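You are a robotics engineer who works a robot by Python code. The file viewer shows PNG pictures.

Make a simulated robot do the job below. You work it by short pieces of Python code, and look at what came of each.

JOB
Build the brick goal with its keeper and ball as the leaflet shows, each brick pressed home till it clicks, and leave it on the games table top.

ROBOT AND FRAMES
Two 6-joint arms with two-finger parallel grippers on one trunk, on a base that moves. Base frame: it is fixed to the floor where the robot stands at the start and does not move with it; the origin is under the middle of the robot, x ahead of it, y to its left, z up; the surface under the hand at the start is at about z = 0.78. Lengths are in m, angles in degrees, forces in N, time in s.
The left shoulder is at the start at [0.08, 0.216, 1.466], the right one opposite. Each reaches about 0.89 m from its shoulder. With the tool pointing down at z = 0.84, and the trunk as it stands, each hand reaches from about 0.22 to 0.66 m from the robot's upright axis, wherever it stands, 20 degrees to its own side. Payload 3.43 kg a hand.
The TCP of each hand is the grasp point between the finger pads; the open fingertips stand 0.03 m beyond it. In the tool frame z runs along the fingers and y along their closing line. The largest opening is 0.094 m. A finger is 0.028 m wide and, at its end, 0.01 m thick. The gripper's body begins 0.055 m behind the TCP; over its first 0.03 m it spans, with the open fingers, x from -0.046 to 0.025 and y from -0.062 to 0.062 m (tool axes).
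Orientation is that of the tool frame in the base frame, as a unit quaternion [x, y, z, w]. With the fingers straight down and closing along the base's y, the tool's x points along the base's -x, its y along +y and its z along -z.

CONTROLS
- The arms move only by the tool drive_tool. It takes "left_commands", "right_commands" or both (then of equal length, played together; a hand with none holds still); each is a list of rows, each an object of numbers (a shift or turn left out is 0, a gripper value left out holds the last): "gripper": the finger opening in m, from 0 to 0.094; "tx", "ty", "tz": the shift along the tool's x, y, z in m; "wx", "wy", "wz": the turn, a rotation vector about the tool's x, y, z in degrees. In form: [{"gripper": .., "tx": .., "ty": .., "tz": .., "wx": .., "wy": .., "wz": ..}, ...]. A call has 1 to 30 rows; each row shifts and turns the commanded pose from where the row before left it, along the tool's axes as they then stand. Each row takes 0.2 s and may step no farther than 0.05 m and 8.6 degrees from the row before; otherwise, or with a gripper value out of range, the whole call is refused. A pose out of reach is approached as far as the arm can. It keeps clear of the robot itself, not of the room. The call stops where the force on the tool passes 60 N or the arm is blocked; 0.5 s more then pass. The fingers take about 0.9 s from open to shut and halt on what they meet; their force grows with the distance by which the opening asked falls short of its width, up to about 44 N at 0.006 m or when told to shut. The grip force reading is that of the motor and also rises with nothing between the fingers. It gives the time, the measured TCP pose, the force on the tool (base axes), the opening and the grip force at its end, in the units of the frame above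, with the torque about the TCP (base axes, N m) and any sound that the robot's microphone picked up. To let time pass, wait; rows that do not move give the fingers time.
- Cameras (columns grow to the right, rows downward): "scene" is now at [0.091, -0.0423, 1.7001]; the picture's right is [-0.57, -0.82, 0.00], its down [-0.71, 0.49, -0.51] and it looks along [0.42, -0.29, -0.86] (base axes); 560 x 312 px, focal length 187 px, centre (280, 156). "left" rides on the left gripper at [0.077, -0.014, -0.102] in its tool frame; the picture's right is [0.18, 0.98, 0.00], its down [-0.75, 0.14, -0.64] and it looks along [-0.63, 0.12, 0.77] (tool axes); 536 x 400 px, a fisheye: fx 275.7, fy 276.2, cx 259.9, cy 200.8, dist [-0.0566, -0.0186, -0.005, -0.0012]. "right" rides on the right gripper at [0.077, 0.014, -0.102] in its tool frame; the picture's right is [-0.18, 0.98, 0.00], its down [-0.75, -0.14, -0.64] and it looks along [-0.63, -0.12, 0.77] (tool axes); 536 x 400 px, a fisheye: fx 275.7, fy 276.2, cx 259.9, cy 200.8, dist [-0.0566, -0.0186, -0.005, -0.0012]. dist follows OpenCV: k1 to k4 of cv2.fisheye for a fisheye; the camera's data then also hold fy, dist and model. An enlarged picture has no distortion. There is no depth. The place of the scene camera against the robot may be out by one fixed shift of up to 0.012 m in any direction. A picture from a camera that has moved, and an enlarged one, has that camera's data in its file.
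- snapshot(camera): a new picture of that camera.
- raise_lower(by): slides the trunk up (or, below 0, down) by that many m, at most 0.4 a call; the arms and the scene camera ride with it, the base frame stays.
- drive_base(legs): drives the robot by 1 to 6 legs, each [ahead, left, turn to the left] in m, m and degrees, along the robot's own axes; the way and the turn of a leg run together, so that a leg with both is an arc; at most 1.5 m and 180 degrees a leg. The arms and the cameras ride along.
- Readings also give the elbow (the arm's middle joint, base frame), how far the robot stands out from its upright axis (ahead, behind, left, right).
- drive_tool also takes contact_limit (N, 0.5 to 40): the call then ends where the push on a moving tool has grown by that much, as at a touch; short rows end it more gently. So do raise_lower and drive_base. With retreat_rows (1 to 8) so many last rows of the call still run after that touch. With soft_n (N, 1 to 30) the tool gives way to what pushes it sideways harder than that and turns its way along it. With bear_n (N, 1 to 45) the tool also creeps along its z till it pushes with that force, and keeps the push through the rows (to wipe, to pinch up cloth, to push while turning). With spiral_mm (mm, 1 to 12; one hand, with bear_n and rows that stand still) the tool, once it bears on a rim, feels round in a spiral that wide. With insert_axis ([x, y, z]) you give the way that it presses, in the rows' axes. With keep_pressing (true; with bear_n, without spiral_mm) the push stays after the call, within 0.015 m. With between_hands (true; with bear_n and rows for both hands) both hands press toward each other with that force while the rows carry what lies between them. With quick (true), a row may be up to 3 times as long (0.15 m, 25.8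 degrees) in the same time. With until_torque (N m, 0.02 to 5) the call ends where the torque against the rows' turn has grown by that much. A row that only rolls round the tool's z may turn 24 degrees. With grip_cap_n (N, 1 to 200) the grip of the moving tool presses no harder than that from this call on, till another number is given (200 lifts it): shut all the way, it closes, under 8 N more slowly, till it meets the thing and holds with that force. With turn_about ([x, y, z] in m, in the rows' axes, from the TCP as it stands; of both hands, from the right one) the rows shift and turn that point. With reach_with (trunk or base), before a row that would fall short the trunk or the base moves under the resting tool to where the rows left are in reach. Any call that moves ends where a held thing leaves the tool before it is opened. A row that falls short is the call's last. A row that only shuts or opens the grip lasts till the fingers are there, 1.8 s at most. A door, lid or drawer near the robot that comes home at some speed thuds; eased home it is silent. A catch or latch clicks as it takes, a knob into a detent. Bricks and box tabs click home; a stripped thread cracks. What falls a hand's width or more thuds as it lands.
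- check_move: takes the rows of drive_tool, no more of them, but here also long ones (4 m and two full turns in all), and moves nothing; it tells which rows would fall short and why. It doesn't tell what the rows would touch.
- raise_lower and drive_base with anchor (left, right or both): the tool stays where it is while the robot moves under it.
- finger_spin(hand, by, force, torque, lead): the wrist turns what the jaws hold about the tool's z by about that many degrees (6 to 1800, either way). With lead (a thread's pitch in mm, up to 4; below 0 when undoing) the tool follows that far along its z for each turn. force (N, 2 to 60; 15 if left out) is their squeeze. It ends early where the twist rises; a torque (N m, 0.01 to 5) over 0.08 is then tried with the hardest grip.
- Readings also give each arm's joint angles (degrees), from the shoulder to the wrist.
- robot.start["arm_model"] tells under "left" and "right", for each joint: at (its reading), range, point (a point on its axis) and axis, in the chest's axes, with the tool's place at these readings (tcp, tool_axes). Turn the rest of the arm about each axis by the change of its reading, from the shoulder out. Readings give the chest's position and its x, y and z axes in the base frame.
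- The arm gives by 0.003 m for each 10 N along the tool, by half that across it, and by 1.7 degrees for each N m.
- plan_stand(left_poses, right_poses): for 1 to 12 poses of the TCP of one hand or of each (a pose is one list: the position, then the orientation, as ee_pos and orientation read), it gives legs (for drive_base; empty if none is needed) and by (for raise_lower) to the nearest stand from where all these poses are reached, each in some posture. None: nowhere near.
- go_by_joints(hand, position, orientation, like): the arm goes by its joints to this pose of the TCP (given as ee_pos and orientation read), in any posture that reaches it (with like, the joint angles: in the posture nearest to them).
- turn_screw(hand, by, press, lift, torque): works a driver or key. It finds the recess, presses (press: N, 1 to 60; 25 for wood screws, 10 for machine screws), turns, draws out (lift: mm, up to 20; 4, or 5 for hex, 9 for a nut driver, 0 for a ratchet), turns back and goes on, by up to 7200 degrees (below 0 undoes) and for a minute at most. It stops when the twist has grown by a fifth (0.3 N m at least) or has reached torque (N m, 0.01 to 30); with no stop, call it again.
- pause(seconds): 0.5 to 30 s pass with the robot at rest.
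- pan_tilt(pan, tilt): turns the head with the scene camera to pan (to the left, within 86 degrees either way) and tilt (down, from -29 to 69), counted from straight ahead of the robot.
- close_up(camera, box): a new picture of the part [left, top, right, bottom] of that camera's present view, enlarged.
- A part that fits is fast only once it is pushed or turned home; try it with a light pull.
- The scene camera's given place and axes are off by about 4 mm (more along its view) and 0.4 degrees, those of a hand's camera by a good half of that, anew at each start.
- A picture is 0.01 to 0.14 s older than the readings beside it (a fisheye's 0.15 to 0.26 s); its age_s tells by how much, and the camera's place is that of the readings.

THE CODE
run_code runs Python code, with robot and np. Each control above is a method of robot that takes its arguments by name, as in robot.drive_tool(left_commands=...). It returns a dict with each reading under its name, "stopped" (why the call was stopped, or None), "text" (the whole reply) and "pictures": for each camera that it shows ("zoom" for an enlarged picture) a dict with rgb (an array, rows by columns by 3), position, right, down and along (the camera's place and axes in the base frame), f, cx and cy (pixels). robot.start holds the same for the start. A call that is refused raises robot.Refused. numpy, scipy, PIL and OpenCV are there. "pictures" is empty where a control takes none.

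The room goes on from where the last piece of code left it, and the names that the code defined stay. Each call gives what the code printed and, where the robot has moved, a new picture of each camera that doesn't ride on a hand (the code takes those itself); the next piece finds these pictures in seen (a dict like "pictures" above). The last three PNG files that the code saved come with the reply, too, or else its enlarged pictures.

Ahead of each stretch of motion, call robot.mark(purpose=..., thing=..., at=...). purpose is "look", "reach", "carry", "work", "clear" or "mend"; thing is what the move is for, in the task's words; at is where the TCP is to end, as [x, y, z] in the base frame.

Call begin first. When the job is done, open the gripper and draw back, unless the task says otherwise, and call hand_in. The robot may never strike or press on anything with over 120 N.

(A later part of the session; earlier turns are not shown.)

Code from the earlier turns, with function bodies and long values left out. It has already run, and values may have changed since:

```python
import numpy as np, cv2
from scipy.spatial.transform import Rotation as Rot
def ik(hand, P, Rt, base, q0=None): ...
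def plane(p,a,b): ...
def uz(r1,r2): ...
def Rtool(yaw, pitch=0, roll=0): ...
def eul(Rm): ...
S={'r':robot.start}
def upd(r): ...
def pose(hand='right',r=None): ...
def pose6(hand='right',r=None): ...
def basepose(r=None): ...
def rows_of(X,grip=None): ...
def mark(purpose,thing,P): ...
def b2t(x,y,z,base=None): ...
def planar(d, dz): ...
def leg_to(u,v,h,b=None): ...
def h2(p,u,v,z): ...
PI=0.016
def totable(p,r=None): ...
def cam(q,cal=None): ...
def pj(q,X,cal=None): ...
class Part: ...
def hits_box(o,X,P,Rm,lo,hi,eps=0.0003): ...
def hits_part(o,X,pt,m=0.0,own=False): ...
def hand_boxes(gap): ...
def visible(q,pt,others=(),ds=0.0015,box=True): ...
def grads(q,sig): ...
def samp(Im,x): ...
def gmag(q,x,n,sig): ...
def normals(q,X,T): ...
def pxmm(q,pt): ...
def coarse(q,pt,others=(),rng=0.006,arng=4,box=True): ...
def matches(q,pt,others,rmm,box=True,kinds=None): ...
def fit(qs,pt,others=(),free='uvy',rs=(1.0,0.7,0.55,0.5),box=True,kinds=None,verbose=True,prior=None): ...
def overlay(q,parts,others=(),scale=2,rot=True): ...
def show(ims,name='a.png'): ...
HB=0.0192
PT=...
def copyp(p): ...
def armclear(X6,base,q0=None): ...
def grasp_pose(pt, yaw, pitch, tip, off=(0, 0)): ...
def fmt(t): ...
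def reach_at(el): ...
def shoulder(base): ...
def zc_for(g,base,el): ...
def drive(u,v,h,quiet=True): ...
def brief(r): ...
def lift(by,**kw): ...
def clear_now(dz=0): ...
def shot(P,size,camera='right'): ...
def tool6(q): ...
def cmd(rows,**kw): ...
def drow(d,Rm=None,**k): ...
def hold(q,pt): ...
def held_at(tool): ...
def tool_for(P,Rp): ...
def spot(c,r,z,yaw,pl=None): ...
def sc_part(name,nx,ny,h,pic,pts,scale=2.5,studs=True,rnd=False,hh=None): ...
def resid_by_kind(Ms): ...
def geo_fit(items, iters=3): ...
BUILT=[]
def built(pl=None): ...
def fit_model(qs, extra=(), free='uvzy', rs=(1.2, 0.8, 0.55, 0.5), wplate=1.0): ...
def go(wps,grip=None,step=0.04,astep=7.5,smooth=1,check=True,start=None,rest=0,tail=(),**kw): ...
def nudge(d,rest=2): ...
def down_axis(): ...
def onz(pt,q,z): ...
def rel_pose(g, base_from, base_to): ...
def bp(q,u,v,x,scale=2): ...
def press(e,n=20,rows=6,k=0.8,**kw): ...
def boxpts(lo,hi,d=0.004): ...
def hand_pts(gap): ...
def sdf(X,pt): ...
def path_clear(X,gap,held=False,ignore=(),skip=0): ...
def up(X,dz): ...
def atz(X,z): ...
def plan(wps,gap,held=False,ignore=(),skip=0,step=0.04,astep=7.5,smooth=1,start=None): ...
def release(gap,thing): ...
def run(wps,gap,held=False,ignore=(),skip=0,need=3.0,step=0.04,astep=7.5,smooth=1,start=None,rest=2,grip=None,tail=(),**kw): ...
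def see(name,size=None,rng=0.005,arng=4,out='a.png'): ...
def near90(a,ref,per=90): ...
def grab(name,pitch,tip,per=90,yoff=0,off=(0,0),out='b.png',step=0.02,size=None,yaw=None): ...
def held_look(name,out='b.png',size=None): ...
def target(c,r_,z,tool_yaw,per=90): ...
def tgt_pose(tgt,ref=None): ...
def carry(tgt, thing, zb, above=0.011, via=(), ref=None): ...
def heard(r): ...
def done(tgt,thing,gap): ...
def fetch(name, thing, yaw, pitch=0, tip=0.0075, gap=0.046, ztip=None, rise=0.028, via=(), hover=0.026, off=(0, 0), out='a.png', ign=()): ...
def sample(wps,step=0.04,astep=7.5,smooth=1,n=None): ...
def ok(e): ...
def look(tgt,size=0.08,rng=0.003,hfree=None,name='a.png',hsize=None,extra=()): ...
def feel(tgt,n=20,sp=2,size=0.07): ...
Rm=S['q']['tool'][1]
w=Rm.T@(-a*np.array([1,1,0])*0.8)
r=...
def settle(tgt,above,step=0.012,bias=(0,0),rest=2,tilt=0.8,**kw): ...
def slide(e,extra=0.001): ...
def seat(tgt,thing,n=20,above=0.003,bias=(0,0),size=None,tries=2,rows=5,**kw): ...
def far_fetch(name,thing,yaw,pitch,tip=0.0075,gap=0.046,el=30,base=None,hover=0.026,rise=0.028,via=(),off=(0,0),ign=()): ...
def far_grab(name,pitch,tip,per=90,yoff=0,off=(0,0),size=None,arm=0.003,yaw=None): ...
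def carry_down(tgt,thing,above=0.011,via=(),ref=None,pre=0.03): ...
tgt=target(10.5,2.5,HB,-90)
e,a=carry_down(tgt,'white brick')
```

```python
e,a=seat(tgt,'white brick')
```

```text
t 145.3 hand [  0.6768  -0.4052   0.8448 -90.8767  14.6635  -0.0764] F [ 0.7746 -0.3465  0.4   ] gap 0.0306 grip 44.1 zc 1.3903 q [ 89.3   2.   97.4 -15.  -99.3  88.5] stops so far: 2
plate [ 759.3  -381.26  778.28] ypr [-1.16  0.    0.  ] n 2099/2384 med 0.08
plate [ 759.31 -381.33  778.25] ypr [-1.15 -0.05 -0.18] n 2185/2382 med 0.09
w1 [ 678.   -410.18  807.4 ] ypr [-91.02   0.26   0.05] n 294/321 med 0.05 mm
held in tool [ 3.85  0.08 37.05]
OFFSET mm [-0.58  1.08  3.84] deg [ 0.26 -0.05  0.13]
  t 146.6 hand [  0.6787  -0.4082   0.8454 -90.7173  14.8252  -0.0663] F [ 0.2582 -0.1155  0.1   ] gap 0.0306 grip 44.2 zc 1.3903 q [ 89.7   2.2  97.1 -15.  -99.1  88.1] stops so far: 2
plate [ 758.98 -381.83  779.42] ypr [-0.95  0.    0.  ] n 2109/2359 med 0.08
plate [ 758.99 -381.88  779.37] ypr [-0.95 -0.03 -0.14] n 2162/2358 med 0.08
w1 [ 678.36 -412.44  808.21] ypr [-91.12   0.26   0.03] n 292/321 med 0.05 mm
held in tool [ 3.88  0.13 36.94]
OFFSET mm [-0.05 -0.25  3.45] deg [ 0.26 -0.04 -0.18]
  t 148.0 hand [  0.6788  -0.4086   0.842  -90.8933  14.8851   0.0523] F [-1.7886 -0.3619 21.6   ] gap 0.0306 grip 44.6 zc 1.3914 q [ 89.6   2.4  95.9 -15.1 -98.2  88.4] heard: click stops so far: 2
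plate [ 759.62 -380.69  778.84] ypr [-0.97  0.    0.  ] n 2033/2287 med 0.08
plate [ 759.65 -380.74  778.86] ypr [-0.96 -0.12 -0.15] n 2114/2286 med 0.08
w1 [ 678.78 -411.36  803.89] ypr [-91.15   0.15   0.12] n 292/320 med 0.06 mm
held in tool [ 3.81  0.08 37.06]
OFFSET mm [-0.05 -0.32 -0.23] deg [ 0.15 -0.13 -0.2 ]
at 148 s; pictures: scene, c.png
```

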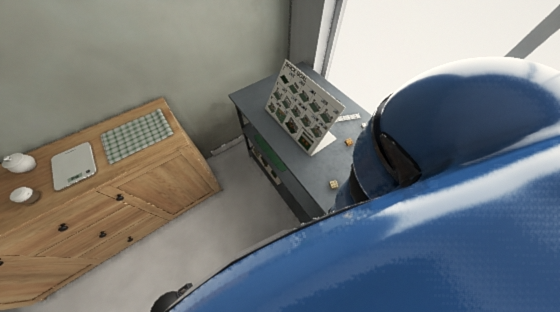

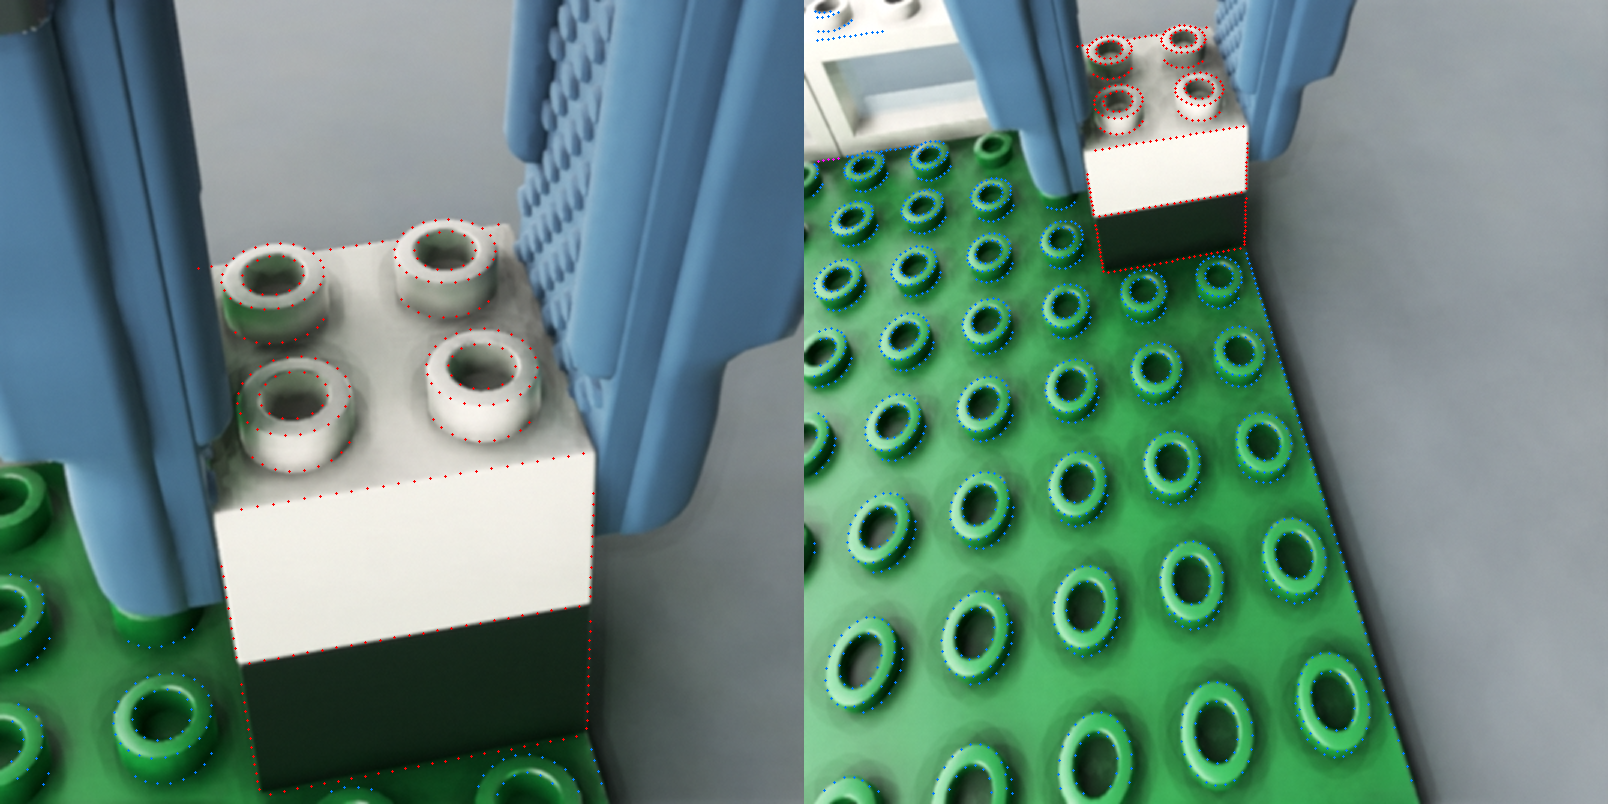

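```python
assert ok(e)
done(tgt,'white brick',0.042)
far_fetch('w2','white brick',-45.9,0,el=38,base=[0.094,-0.63,89.5])
```

```text
grasp [  0.9272  -0.5888   0.8165 -45.9      0.       0.    ] zc 1.272854725607539 q [ 93.  50.  38.  -0. -88.  43.] err 0.0000 {'fore': 0.537, 'upper': 0.54, 'wrist': 0.601, 'hand': 0.505}
  rows 11 clear [(3.7, 'w1'), (10.4, 'blk2'), (13.3, 'winB'), (25.6, 'plate')]
  t 151.3 hand [  0.9226  -0.3926   0.9266 -45.9403  -0.1912  -0.1262] F [ 0.6896  0.1563 -0.1   ] gap 0.0454 grip 0.0 zc 1.3899 q [ 93.   49.3  38.5   0.  -87.9  42.3] stops so far: 2
drive: stopped None base [ 0.0942 -0.6278 89.0731  1.3899] hand [  0.9227  -0.5924   0.9269 -46.2577  -0.0955  -0.0634]
  t 155.1 hand [  0.9222  -0.5898   0.8419 -46.2577  -0.0955  -0.0634] F [-0.2803 -0.107   0.    ] gap 0.0454 grip 0.1 zc 1.3062 q [ 93.   49.2  38.5   0.  -87.9  42.5] stops so far: 2
w2 [ 925.04 -589.42  779.87] ypr [-46.27   0.     0.  ] n 365/398 med 0.08 mm
at 155 s; pictures: scene, a.png
```

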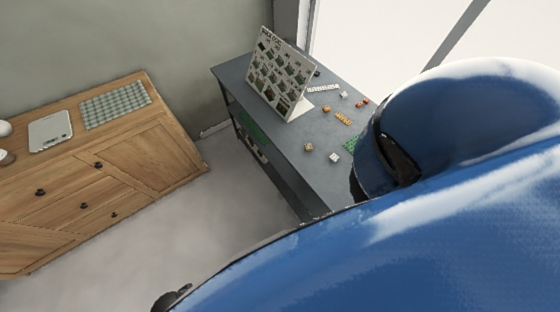

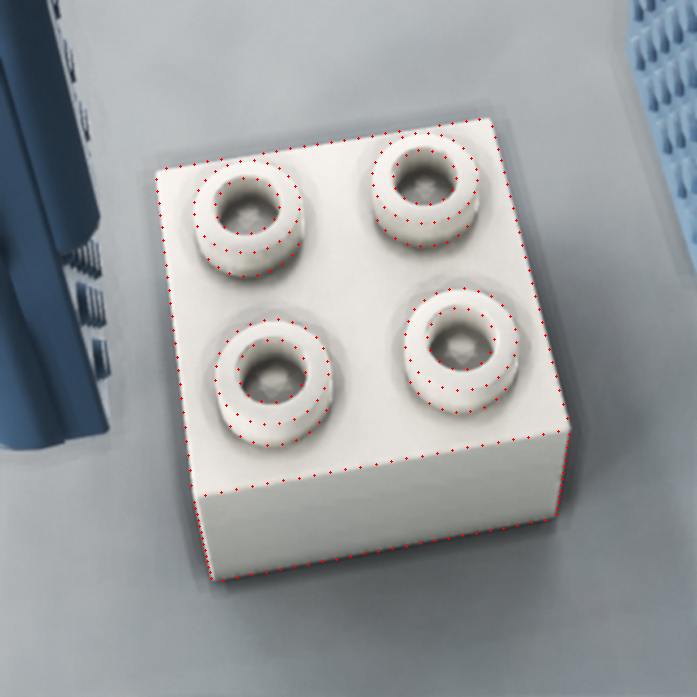

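```python
grab('w2',0,0.0075)
tgt=target(0.5,2.5,2*HB,-90); print(tgt)
mark('carry','white brick',tgt_pose(tgt))
lift(1.395-basepose()[3])
e,a=carry_down(tgt,'white brick',pre=0.02)
if np.hypot(*e[:2])<0.006: e,a=seat(tgt,'white brick')
```

```text
rows 4 clear [(6.2, 'w2'), (7.6, 'table'), (30.5, 'tile'), (99.2, 'winA')]
  t 157.0 hand [  0.9272  -0.5904   0.815  -46.2577  -0.0955  -0.0634] F [0.0577 0.1291 0.8   ] gap 0.0304 grip 44.0 zc 1.3062 q [ 92.9  54.2  23.7   0.  -78.   42.5] stops so far: 2
w2 [ 926.62 -588.94  779.65] ypr [-46.84   0.     0.  ] n 297/338 med 0.10 mm
held in tool [ 0.39  0.09 36.29]
  tool [  0.9269  -0.5893   0.8159 -46.2217  -0.0707  -0.1042]
(0.5, 2.5, 0.0384, -90.0)
  t 158.7 hand [  0.9267  -0.5893   0.9044 -46.2577  -0.0955  -0.0634] F [ 0.0169  1.0769 -0.7   ] gap 0.0304 grip 44.1 zc 1.3924 q [ 92.9  53.5  25.3   0.  -78.9  42.5] stops so far: 2
  rows 10 clear [(6.9, 'w4'), (19.8, 'winA'), (26.1, 'blk'), (45.3, 'plate')]
  t 161.8 hand [  0.8397  -0.4153   0.8715 -90.2895  -0.0298   0.1593] F [ 0.569   0.7525 -0.1   ] gap 0.0304 grip 44.3 zc 1.3924 q [ 74.8  32.7  58.4  -0.1 -90.9 104.6] stops so far: 2
plate [ 763.81 -380.53  779.3 ] ypr [-1.74  0.    0.  ] n 1643/2636 med 0.31
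plate [ 764.86 -381.52  778.89] ypr [-0.75 -0.42  0.07] n 2227/2666 med 0.08
w2 [ 838.47 -413.65  835.04] ypr [-90.6   -0.16  -0.11] n 309/336 med 0.08 mm
held in tool [ 0.29  0.08 36.41]
OFFSET mm [-4.54  1.16 10.65] deg [-0.15  0.11  0.15]
  t 163.1 hand [  0.8431  -0.4166   0.8648 -90.4486  -0.06     0.3184] F [0.0798 0.3516 2.3   ] gap 0.0304 grip 44.2 zc 1.3924 q [ 75.2  33.5  55.7   0.  -88.9 104.3] stops so far: 2
plate [ 765.01 -382.01  779.55] ypr [-0.77  0.    0.  ] n 2202/2585 med 0.08
plate [ 765.11 -382.01  779.36] ypr [-0.74 -0.37  0.03] n 2212/2578 med 0.08
w2 [ 842.8  -416.5   828.65] ypr [-90.64  -0.02  -0.  ] n 309/336 med 0.10 mm
held in tool [ 0.26  0.09 36.49]
OFFSET mm [-0.67 -1.39  3.88] deg [-0.02  0.    0.1 ]
  t 164.4 hand [  0.8451  -0.4144   0.8637 -90.2897   0.1295   0.1891] F [ 0.192 -0.783  0.5  ] gap 0.0304 grip 43.9 zc 1.3924 q [ 74.9  34.1  54.4  -0.1 -88.4 104.5] stops so far: 2
plate [ 766.54 -379.4   780.04] ypr [-0.75  0.    0.  ] n 2188/2580 med 0.08
plate [ 766.63 -379.41  779.88] ypr [-0.73 -0.34 -0.05] n 2237/2575 med 0.07
w2 [ 845.08 -412.45  828.38] ypr [-90.69  -0.18  -0.07] n 314/336 med 0.08 mm
held in tool [ 0.28  0.11 36.39]
OFFSET mm [-0.04 -0.2   3.2 ] deg [-0.17  0.07  0.04]
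  t 165.9 hand [  0.845   -0.4139   0.8596 -90.2886  -0.3135   0.3536] F [-1.8497 -1.8838 20.5   ] gap 0.0304 grip 43.8 zc 1.3932 q [ 75.   34.9  52.    0.1 -86.7 104.4] heard: click stops so far: 2
plate [ 764.27 -378.7   779.86] ypr [-0.58  0.    0.  ] n 2112/2476 med 0.08
plate [ 764.34 -378.73  779.72] ypr [-0.55 -0.27 -0.12] n 2139/2470 med 0.08
w2 [ 843.13 -411.51  824.4 ] ypr [-90.59   0.19   0.13] n 303/337 med 0.09 mm
held in tool [ 0.18  0.02 36.64]
OFFSET mm [-0.03 -0.42 -0.46] deg [ 0.19 -0.13 -0.04]
at 166 s; pictures: scene, b.png, a.png, c.png
```

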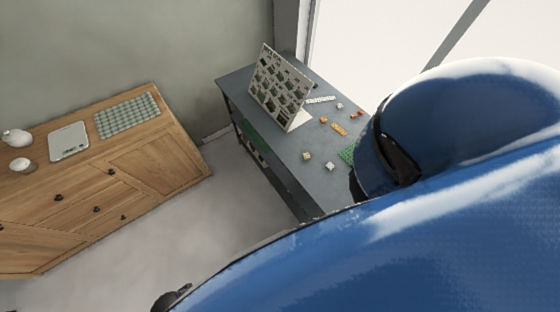

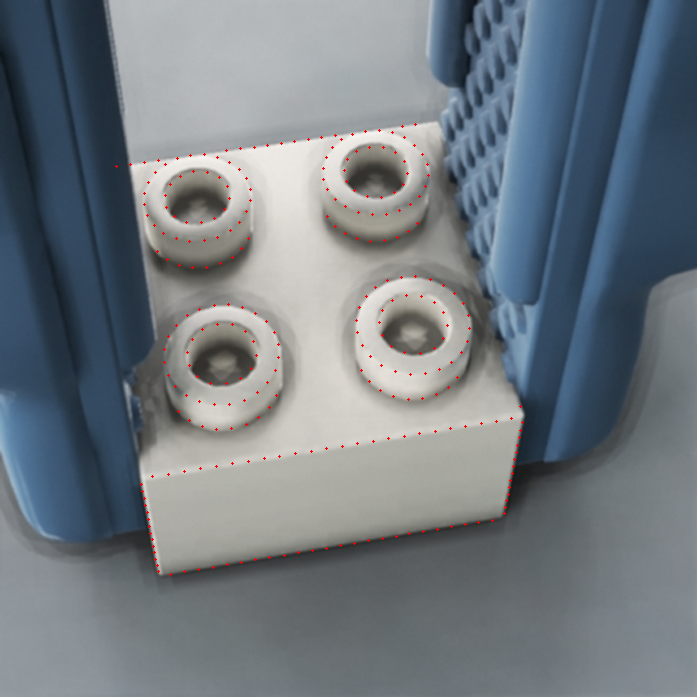

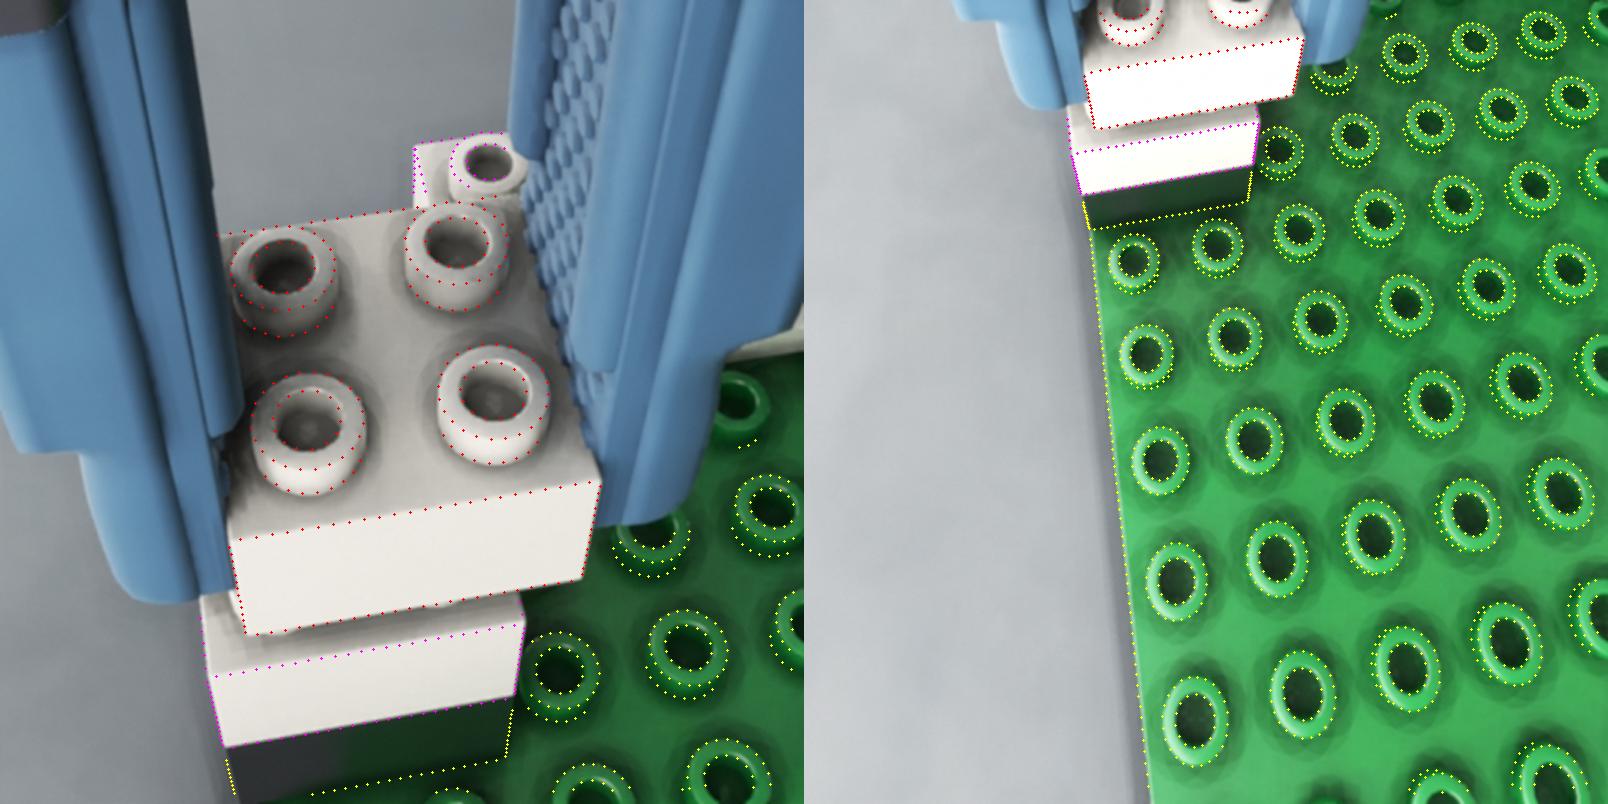

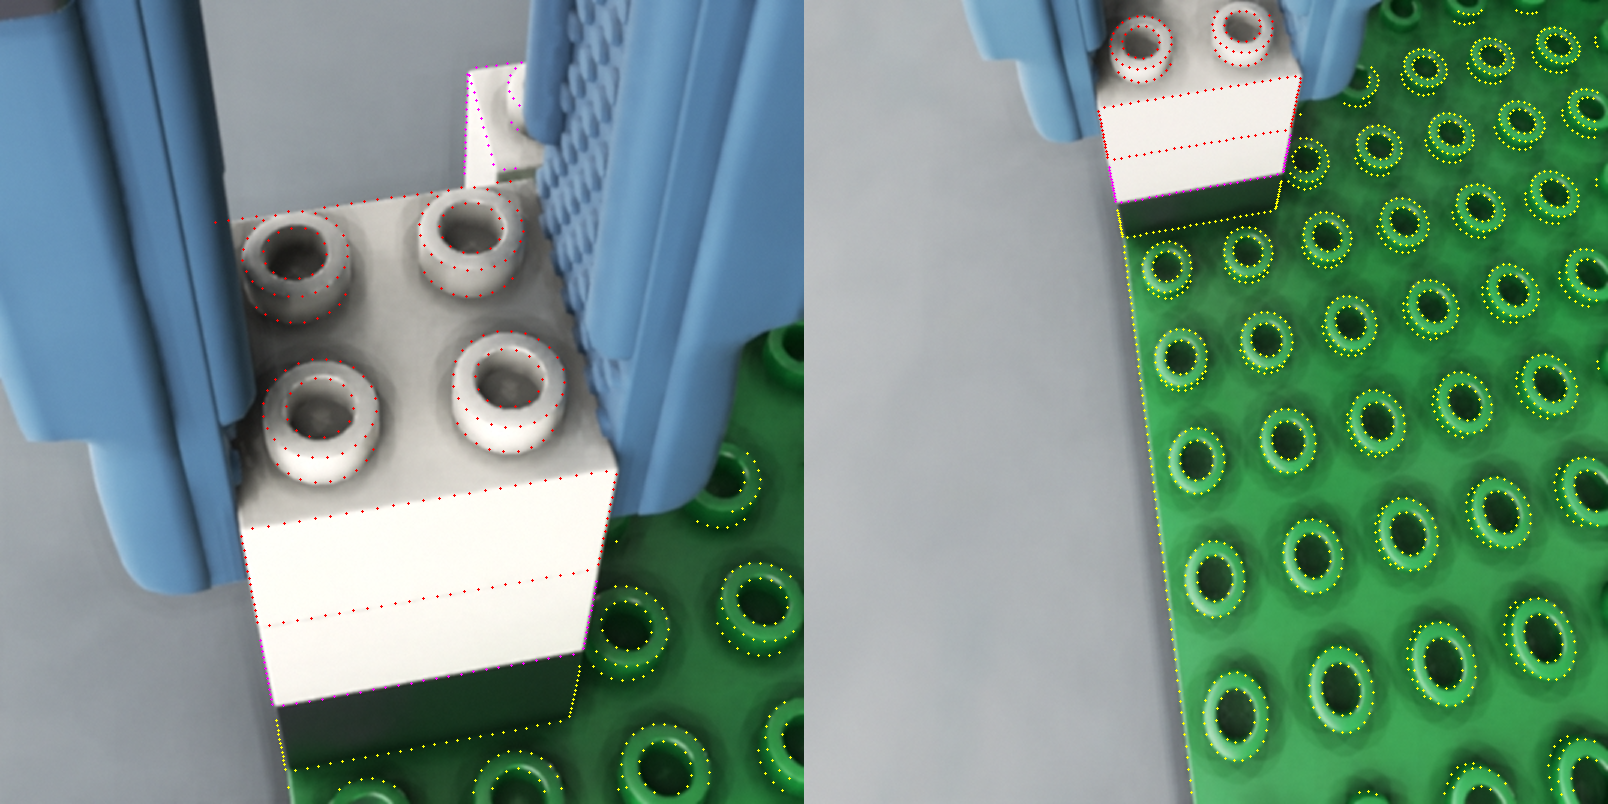

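```python
assert ok(e)
def done(tgt,thing,gap):
    BUILT.append((copyp(S['held']),)+tuple(tgt)); mark('clear',thing,up(pose6(),0.03))
    cmd([dict(tx=0.0)]*3,bear_n=2,insert_axis=down_axis()); S['pre']=[dict(gripper=gap)]
def lookc(tgt,**kw): return look(tgt,rng=0.007,size=kw.pop('size',None) or max(0.07,max(S['held'].nx,S['held'].ny)*PI*1.25),**kw)
def carry(tgt,thing,zb,above=0.011,via=(),ref=None):
    X=tgt_pose(tgt,ref); mark('carry',thing,X); p=pose6(); dzp=zb-held_at(pose()).P[2]; dzt=zb-spot(*tgt)[0][2]
    w=[up(p,dzp)]+list(via)+([up(X,dzt)] if dzt>above+0.004 else [])+[up(X,above)]
    run(w,S['r']['right_finger_gap'],held=True,skip=0.012,step=0.035)
    return lookc(tgt)
def carry_down(tgt,thing,above=0.011,via=(),ref=None,pre=0.03):
    X=tgt_pose(tgt,ref); mark('carry',thing,X)
    run(list(via)+[up(X,above+pre),up(X,above)],S['r']['right_finger_gap'],held=True,step=0.035)
    return lookc(tgt)
done(tgt,'white brick',0.042)
fetch('w7','white brick',-94,via=[[0.70,-0.335,0.885,-92,0,0]],ztip=0.83)
```

```text
t 166.7 hand [  0.8452  -0.4135   0.8596 -90.2896   0.035    0.2539] F [-1.8379  0.0475  2.    ] gap 0.0304 grip 43.9 zc 1.3930 q [ 74.9  34.4  53.4  -0.1 -87.6 104.6] stops so far: 2
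  rows 13 clear [(2.9, 'w2'), (8.4, 'w4'), (12.7, 'w7'), (18.6, 'winA')]
  t 170.7 hand [  0.5857  -0.3298   0.8451 -94.1665  -0.0263  -0.2548] F [-0.9699 -0.2633  0.4   ] gap 0.0464 grip 0.0 zc 1.3932 q [  50.9   -0.5  100.6    0.3 -100.3  132.4] stops so far: 2
w7 [ 582.72 -330.65  779.16] ypr [6.94 0.   0.  ] n 396/452 med 0.07 mm
at 171 s; pictures: scene, a.png
```

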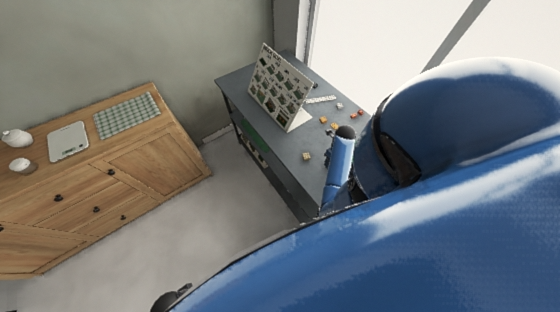

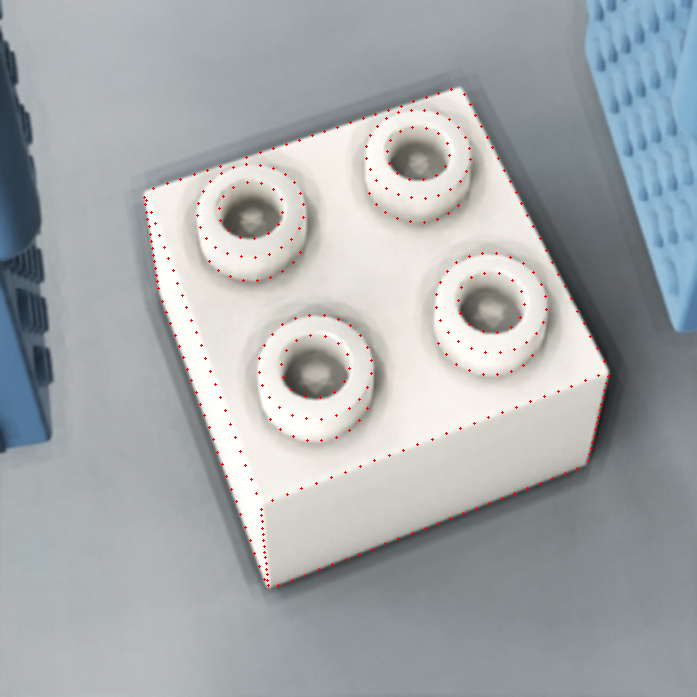

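```python
grab('w7',0,0.0075)
tgt=target(10.5,2.5,2*HB,-90); print(tgt)
e,a=carry(tgt,'white brick',0.840)
if np.hypot(*e[:2])<0.007: e,a=seat(tgt,'white brick')
```

```text
rows 5 clear [(6.4, 'w7'), (6.9, 'table'), (50.0, 'plate'), (54.5, 'w1')]
  t 172.8 hand [  0.5815  -0.3342   0.8166 -83.32     0.0503   0.2513] F [ 0.0526  0.9835 -0.7   ] gap 0.0307 grip 44.1 zc 1.3932 q [ 50.6  -1.7  97.   -0.1 -94.9 121.7] stops so far: 2
w7 [ 581.6  -332.28  780.1 ] ypr [6.43 0.   0.  ] n 303/340 med 0.09 mm
held in tool [ 0.32  0.02 37.3 ]
  tool [  0.5814  -0.3327   0.8174 -83.208   -0.0906   0.3384]
(10.5, 2.5, 0.0384, 0.0)
  rows 8 clear [(6.9, 'w1'), (12.6, 'table'), (19.8, 'winB'), (26.1, 'blk2')]
  t 175.7 hand [  0.6841  -0.4082   0.8736 -90.1302  -0.1594  -0.0296] F [ 0.   0.  -0.9] gap 0.0307 grip 44.4 zc 1.3932 q [  68.4    7.    96.8    0.1 -103.9  110.8] stops so far: 2
plate [ 765.79 -379.44  780.65] ypr [-0.56  0.    0.  ] n 2091/2356 med 0.07
plate [ 765.78 -379.48  780.56] ypr [-0.57  0.04 -0.18] n 2217/2368 med 0.07
w7 [ 683.03 -406.21  836.35] ypr [-0.4   0.28  0.14] n 308/340 med 0.08 mm
held in tool [ 0.11 -0.06 37.63]
OFFSET mm [-2.59  3.86 11.09] deg [0.14 0.28 0.17]
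  t 177.0 hand [  0.688   -0.4121   0.8658 -90.1301  -0.0945   0.0649] F [-0.5572  1.1788  4.5   ] gap 0.0307 grip 44.2 zc 1.3932 q [  69.1    7.3   95.1    0.1 -102.3  110.1] stops so far: 2
plate [ 766.35 -380.65  780.14] ypr [-0.71  0.    0.  ] n 2155/2444 med 0.07
plate [ 766.32 -380.71  779.95] ypr [-0.72  0.19 -0.28] n 2260/2451 med 0.07
w7 [ 688.18 -410.07  828.32] ypr [-0.6   0.09  0.24] n 314/340 med 0.09 mm
held in tool [ 0.09 -0.03 37.59]
OFFSET mm [1.62 0.73 3.56] deg [0.24 0.09 0.13]
  t 178.3 hand [  0.6858  -0.4113   0.8656 -90.195   -0.2537   0.0351] F [0.5911 0.975  2.3   ] gap 0.0307 grip 43.9 zc 1.3932 q [  69.2    7.    95.4    0.2 -102.2  110. ] stops so far: 2
plate [ 765.77 -379.56  779.92] ypr [-0.5  0.   0. ] n 2233/2501 med 0.07
plate [ 765.76 -379.57  779.88] ypr [-0.51  0.03 -0.03] n 2336/2501 med 0.07
w7 [ 685.36 -411.15  827.42] ypr [-0.5   0.15  0.18] n 305/340 med 0.08 mm
held in tool [ 0.2  -0.04 37.48]
OFFSET mm [-0.23 -0.39  2.72] deg [0.18 0.15 0.  ]
  t 179.7 hand [  0.6849  -0.4122   0.8612 -90.1296  -0.2186   0.2892] F [ 0.1648 -0.1512 19.7   ] gap 0.0307 grip 44.3 zc 1.3936 q [  69.2    7.    94.5    0.1 -101.3  110.1] heard: click stops so far: 2
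plate [ 766.36 -379.49  779.43] ypr [-0.41  0.   -0.  ] n 2092/2356 med 0.07
plate [ 766.33 -379.55  779.24] ypr [-0.43  0.19 -0.27] n 2198/2367 med 0.07
w7 [ 686.5  -410.48  823.61] ypr [-0.46 -0.06  0.33] n 303/340 med 0.09 mm
held in tool [ 0.21 -0.02 37.44]
OFFSET mm [-0.21 -0.41 -0.45] deg [ 0.33 -0.07 -0.03]
at 180 s; pictures: scene, b.png, a.png, c.png
```

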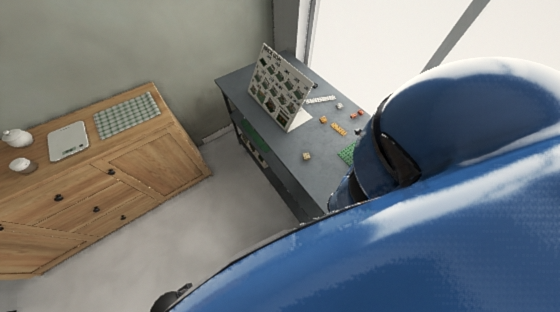

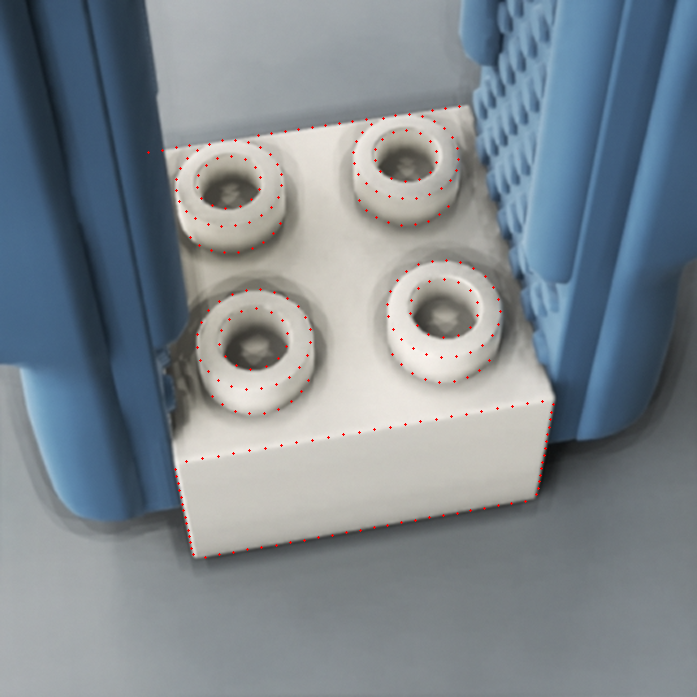

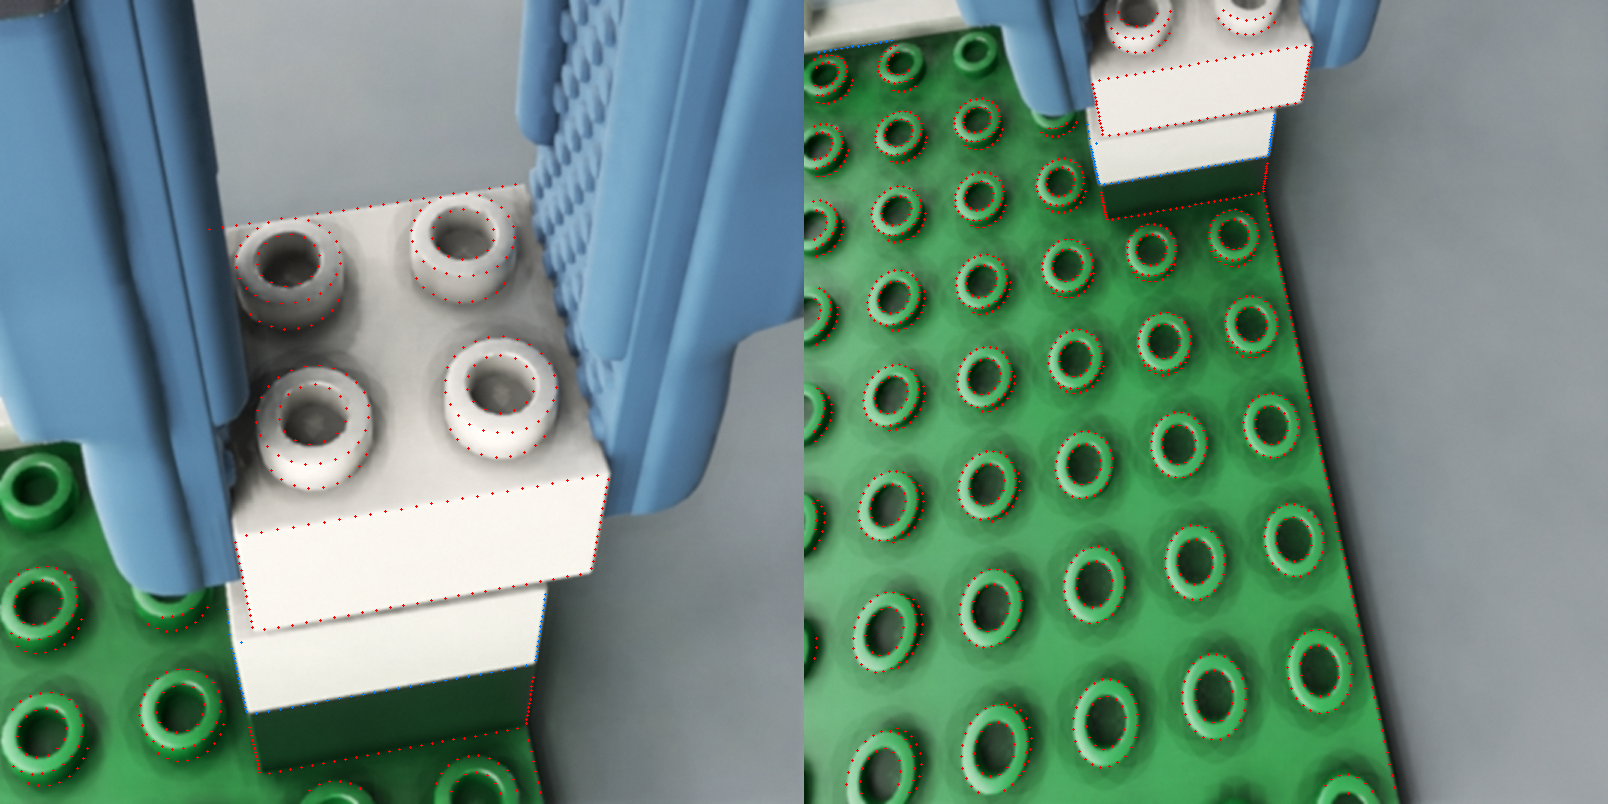

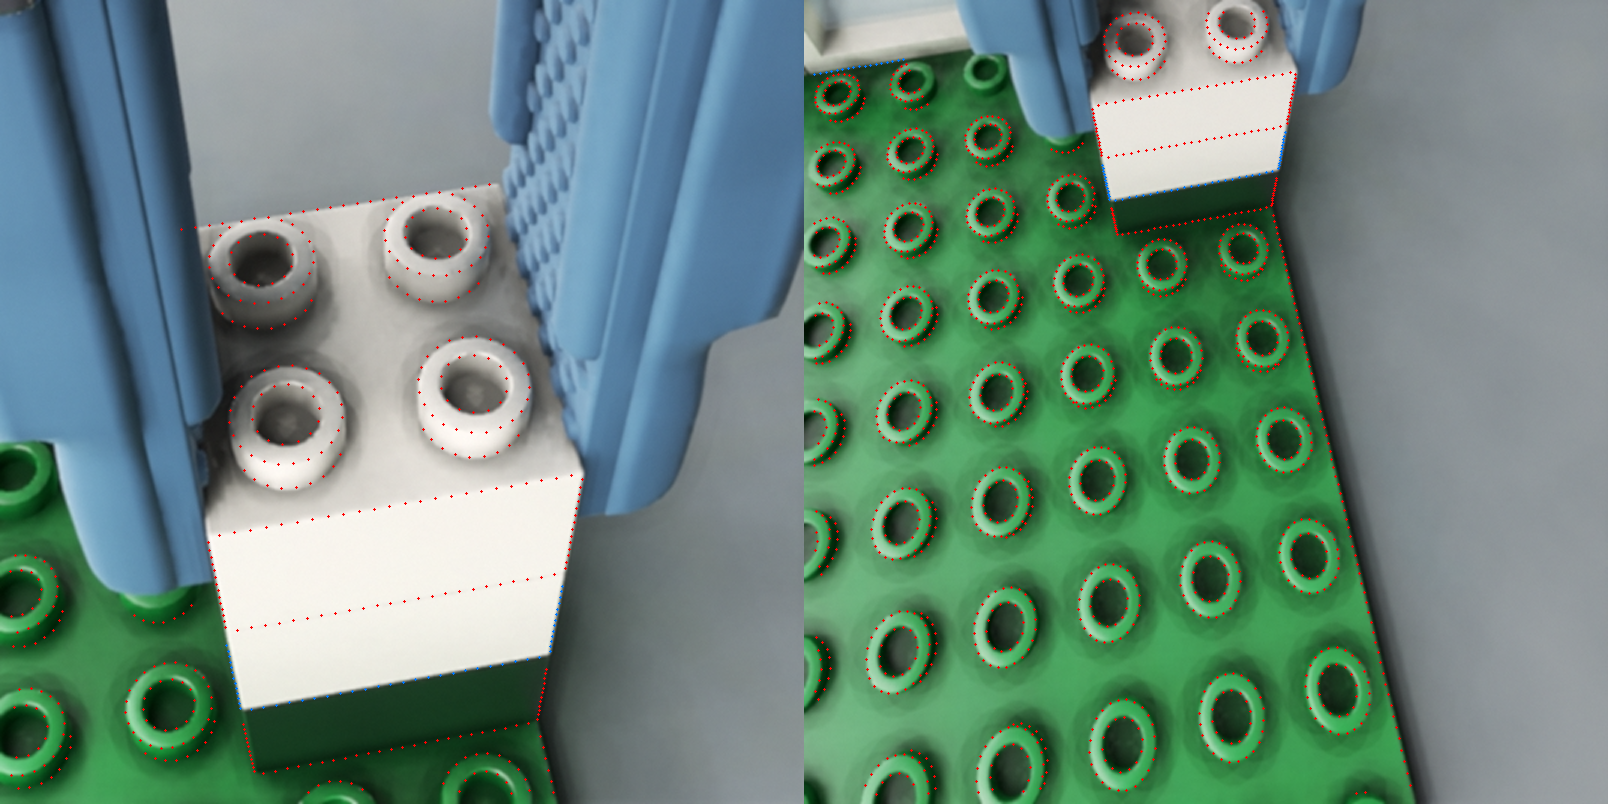

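```python
assert ok(e)
_look=look
def look(tgt,**kw):
    e,a=_look(tgt,**kw); o=cam(S['q'])[0]; d=spot(*tgt)[0]+[0,0,0.01]-o; d/=np.linalg.norm(d)
    e=e-d*S.get('rb',0.0004); print('   corrected',np.round(e*1000,2)); return e,a
done(tgt,'white brick',0.042)
far_fetch('w3','white brick',-15.8,15,tip=0.005,el=38,base=[0.094,-0.345,89.5],via=[[0.77,-0.345,0.895,-62,5,0]])
```

```text
t 180.6 hand [  0.6849  -0.4126   0.8613 -90.0355  -0.1238   0.2243] F [-1.4642  0.1902  2.1   ] gap 0.0307 grip 44.1 zc 1.3938 q [  69.3    6.8   95.1    0.1 -101.6  109.9] stops so far: 2
  grasp [  0.9134  -0.0626   0.8166 -15.8     15.       0.    ] zc 1.3185857297120418 q [ 68.  45.  38. -10. -71.  40.] err 0.0000 {'fore': 0.075, 'upper': 0.178, 'wrist': 0.173, 'hand': 0.116}
  rows 15 clear [(3.4, 'w7'), (10.6, 'w1'), (20.2, 'winB'), (23.0, 'w2')]
  t 184.5 hand [  0.9157  -0.349    0.89   -15.9686  14.7488  -0.2924] F [ 0.6591 -0.6047  0.4   ] gap 0.0466 grip 0.1 zc 1.3940 q [ 67.9  45.6  37.1  -9.6 -71.   39.3] stops so far: 2
drive: stopped None base [ 0.0942 -0.3421 89.4071  1.3932] hand [  0.915   -0.0607   0.8902 -15.7693  14.9376  -0.136 ]
  t 188.5 hand [  0.9147  -0.0604   0.8426 -15.7693  14.9376  -0.136 ] F [ 0.3023  0.3295 -0.6   ] gap 0.0466 grip 0.1 zc 1.3462 q [ 67.9  45.5  37.2  -9.6 -71.   39.4] stops so far: 2
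w3 [917.03 -66.25 780.56] ypr [-16.37   0.     0.  ] n 403/437 med 0.07 mm
at 189 s; pictures: scene, a.png
```

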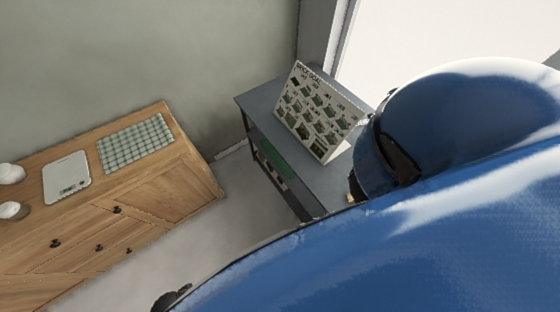

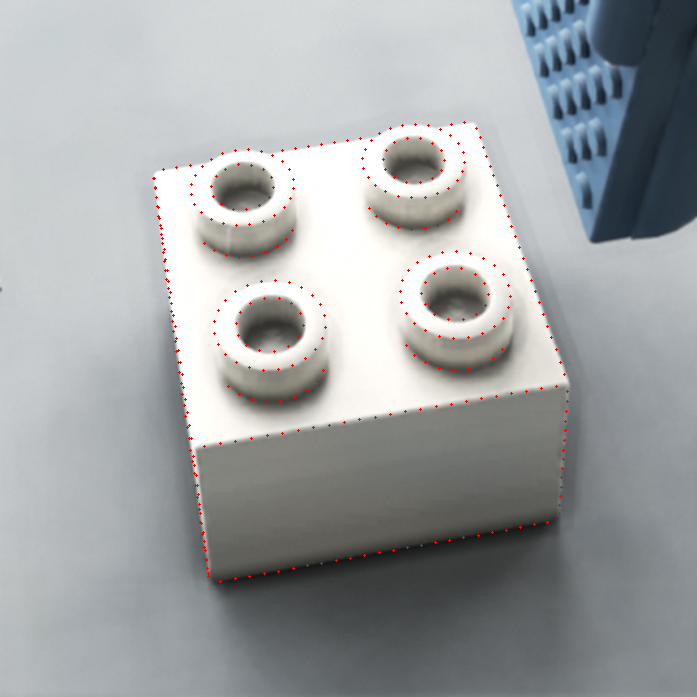

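```python
grab('w3',15,0.005)
tgt=target(0.5,2.5,3*HB,-90); print(tgt)
mark('carry','white brick',tgt_pose(tgt))
lift(1.40-basepose()[3])
e,a=carry_down(tgt,'white brick',pre=0.014)
if np.hypot(*e[:2])<0.007: e,a=seat(tgt,'white brick')
```

```text
rows 4 clear [(5.4, 'w3'), (5.8, 'table'), (36.3, 'bar'), (56.3, 'or2')]
  t 190.5 hand [  0.9116  -0.067    0.817  -16.3014  14.9323   0.2992] F [0.3601 0.4586 0.    ] gap 0.0306 grip 43.9 zc 1.3462 q [ 68.5  46.5  30.3  -9.8 -65.   40.4] stops so far: 2
w3 [918.21 -69.03 779.58] ypr [-16.36   0.     0.  ] n 288/318 med 0.08 mm
held in tool [ 3.51  0.02 38.39]
  tool [  0.9119  -0.0673   0.8176 -16.228   15.0467   0.151 ]
(0.5, 2.5, 0.0576, -90.0)
  t 191.8 hand [  0.9122  -0.0668   0.87   -16.3014  14.9323   0.2992] F [ 0.214  -0.5605  0.9   ] gap 0.0306 grip 43.6 zc 1.3992 q [ 68.5  46.6  30.1  -9.8 -64.9  40.4] stops so far: 2
  rows 14 clear [(6.9, 'w2'), (26.1, 'w4'), (32.8, 'winA'), (38.0, 'or2')]
  t 195.2 hand [  0.8458  -0.4036   0.8951 -90.4243  15.277    0.1471] F [-0.1563  0.6896  0.4   ] gap 0.0306 grip 43.5 zc 1.3992 q [ 98.6  31.8  61.7 -15.  -90.9  80.5] stops so far: 2
plate [ 765.52 -380.76  778.36] ypr [-0.3  0.  -0. ] n 2477/2788 med 0.08
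plate [ 765.62 -380.74  778.27] ypr [-0.25 -0.31 -0.03] n 2499/2775 med 0.08
w3 [ 845.14 -410.43  857.07] ypr [-90.35  -0.15  -0.32] n 291/317 med 0.05 mm
held in tool [ 3.6   0.11 38.21]
OFFSET mm [ 0.71  2.55 14.34] deg [-0.14  0.32 -0.1 ]
   corrected [ 0.74  2.82 14.64]
  t 196.7 hand [  0.8429  -0.4063   0.8848 -90.4462  15.2473   0.3107] F [0.2174 0.8323 2.7   ] gap 0.0306 grip 44.3 zc 1.4007 q [ 99.   31.7  60.  -14.9 -89.   80.6] stops so far: 2
plate [ 764.84 -379.8   779.91] ypr [-0.34  0.   -0.  ] n 2473/2808 med 0.08
plate [ 764.9  -379.83  779.78] ypr [-0.3  -0.23 -0.12] n 2493/2799 med 0.08
w3 [ 842.3  -411.73  847.61] ypr [-90.37  -0.11  -0.14] n 295/317 med 0.06 mm
held in tool [ 3.58  0.06 38.37]
OFFSET mm [-1.68  0.13  3.62] deg [-0.11  0.14 -0.07]
   corrected [-1.65  0.41  3.91]
  t 198.0 hand [  0.8468  -0.4078   0.8835 -90.4864  15.1066   0.1249] F [-1.4031  1.7121  3.3   ] gap 0.0306 grip 44.2 zc 1.4007 q [ 99.1  32.6  58.3 -15.  -88.4  80.8] stops so far: 2
plate [ 767.32 -381.61  779.35] ypr [-0.33  0.    0.  ] n 2618/2949 med 0.08
plate [ 767.4  -381.61  779.27] ypr [-0.29 -0.24 -0.07] n 2648/2954 med 0.08
w3 [ 846.51 -414.09  846.26] ypr [-90.35  -0.17  -0.31] n 291/317 med 0.05 mm
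held in tool [ 3.58  0.07 38.37]
OFFSET mm [ 0.05 -0.29  2.68] deg [-0.16  0.31 -0.06]
   corrected [ 0.09 -0.01  2.97]
  t 199.5 hand [  0.8464  -0.4082   0.8802 -90.3315  15.4264   0.1646] F [-3.3955  0.202  21.3   ] gap 0.0306 grip 44.1 zc 1.4004 q [ 99.   33.1  56.4 -15.2 -87.1  81.3] heard: click stops so far: 2
plate [ 767.63 -380.12  778.91] ypr [-0.39  0.    0.  ] n 2478/2784 med 0.08
plate [ 767.66 -380.19  778.71] ypr [-0.36 -0.19 -0.2 ] n 2492/2785 med 0.07
w3 [ 846.91 -412.34  842.59] ypr [-90.42  -0.11  -0.08] n 292/318 med 0.08 mm
held in tool [ 3.63  0.11 38.17]
OFFSET mm [ 0.05 -0.27 -0.17] deg [-0.11  0.09 -0.06]
   corrected [0.08 0.01 0.11]
at 200 s; pictures: scene, b.png, a.png, c.png
```

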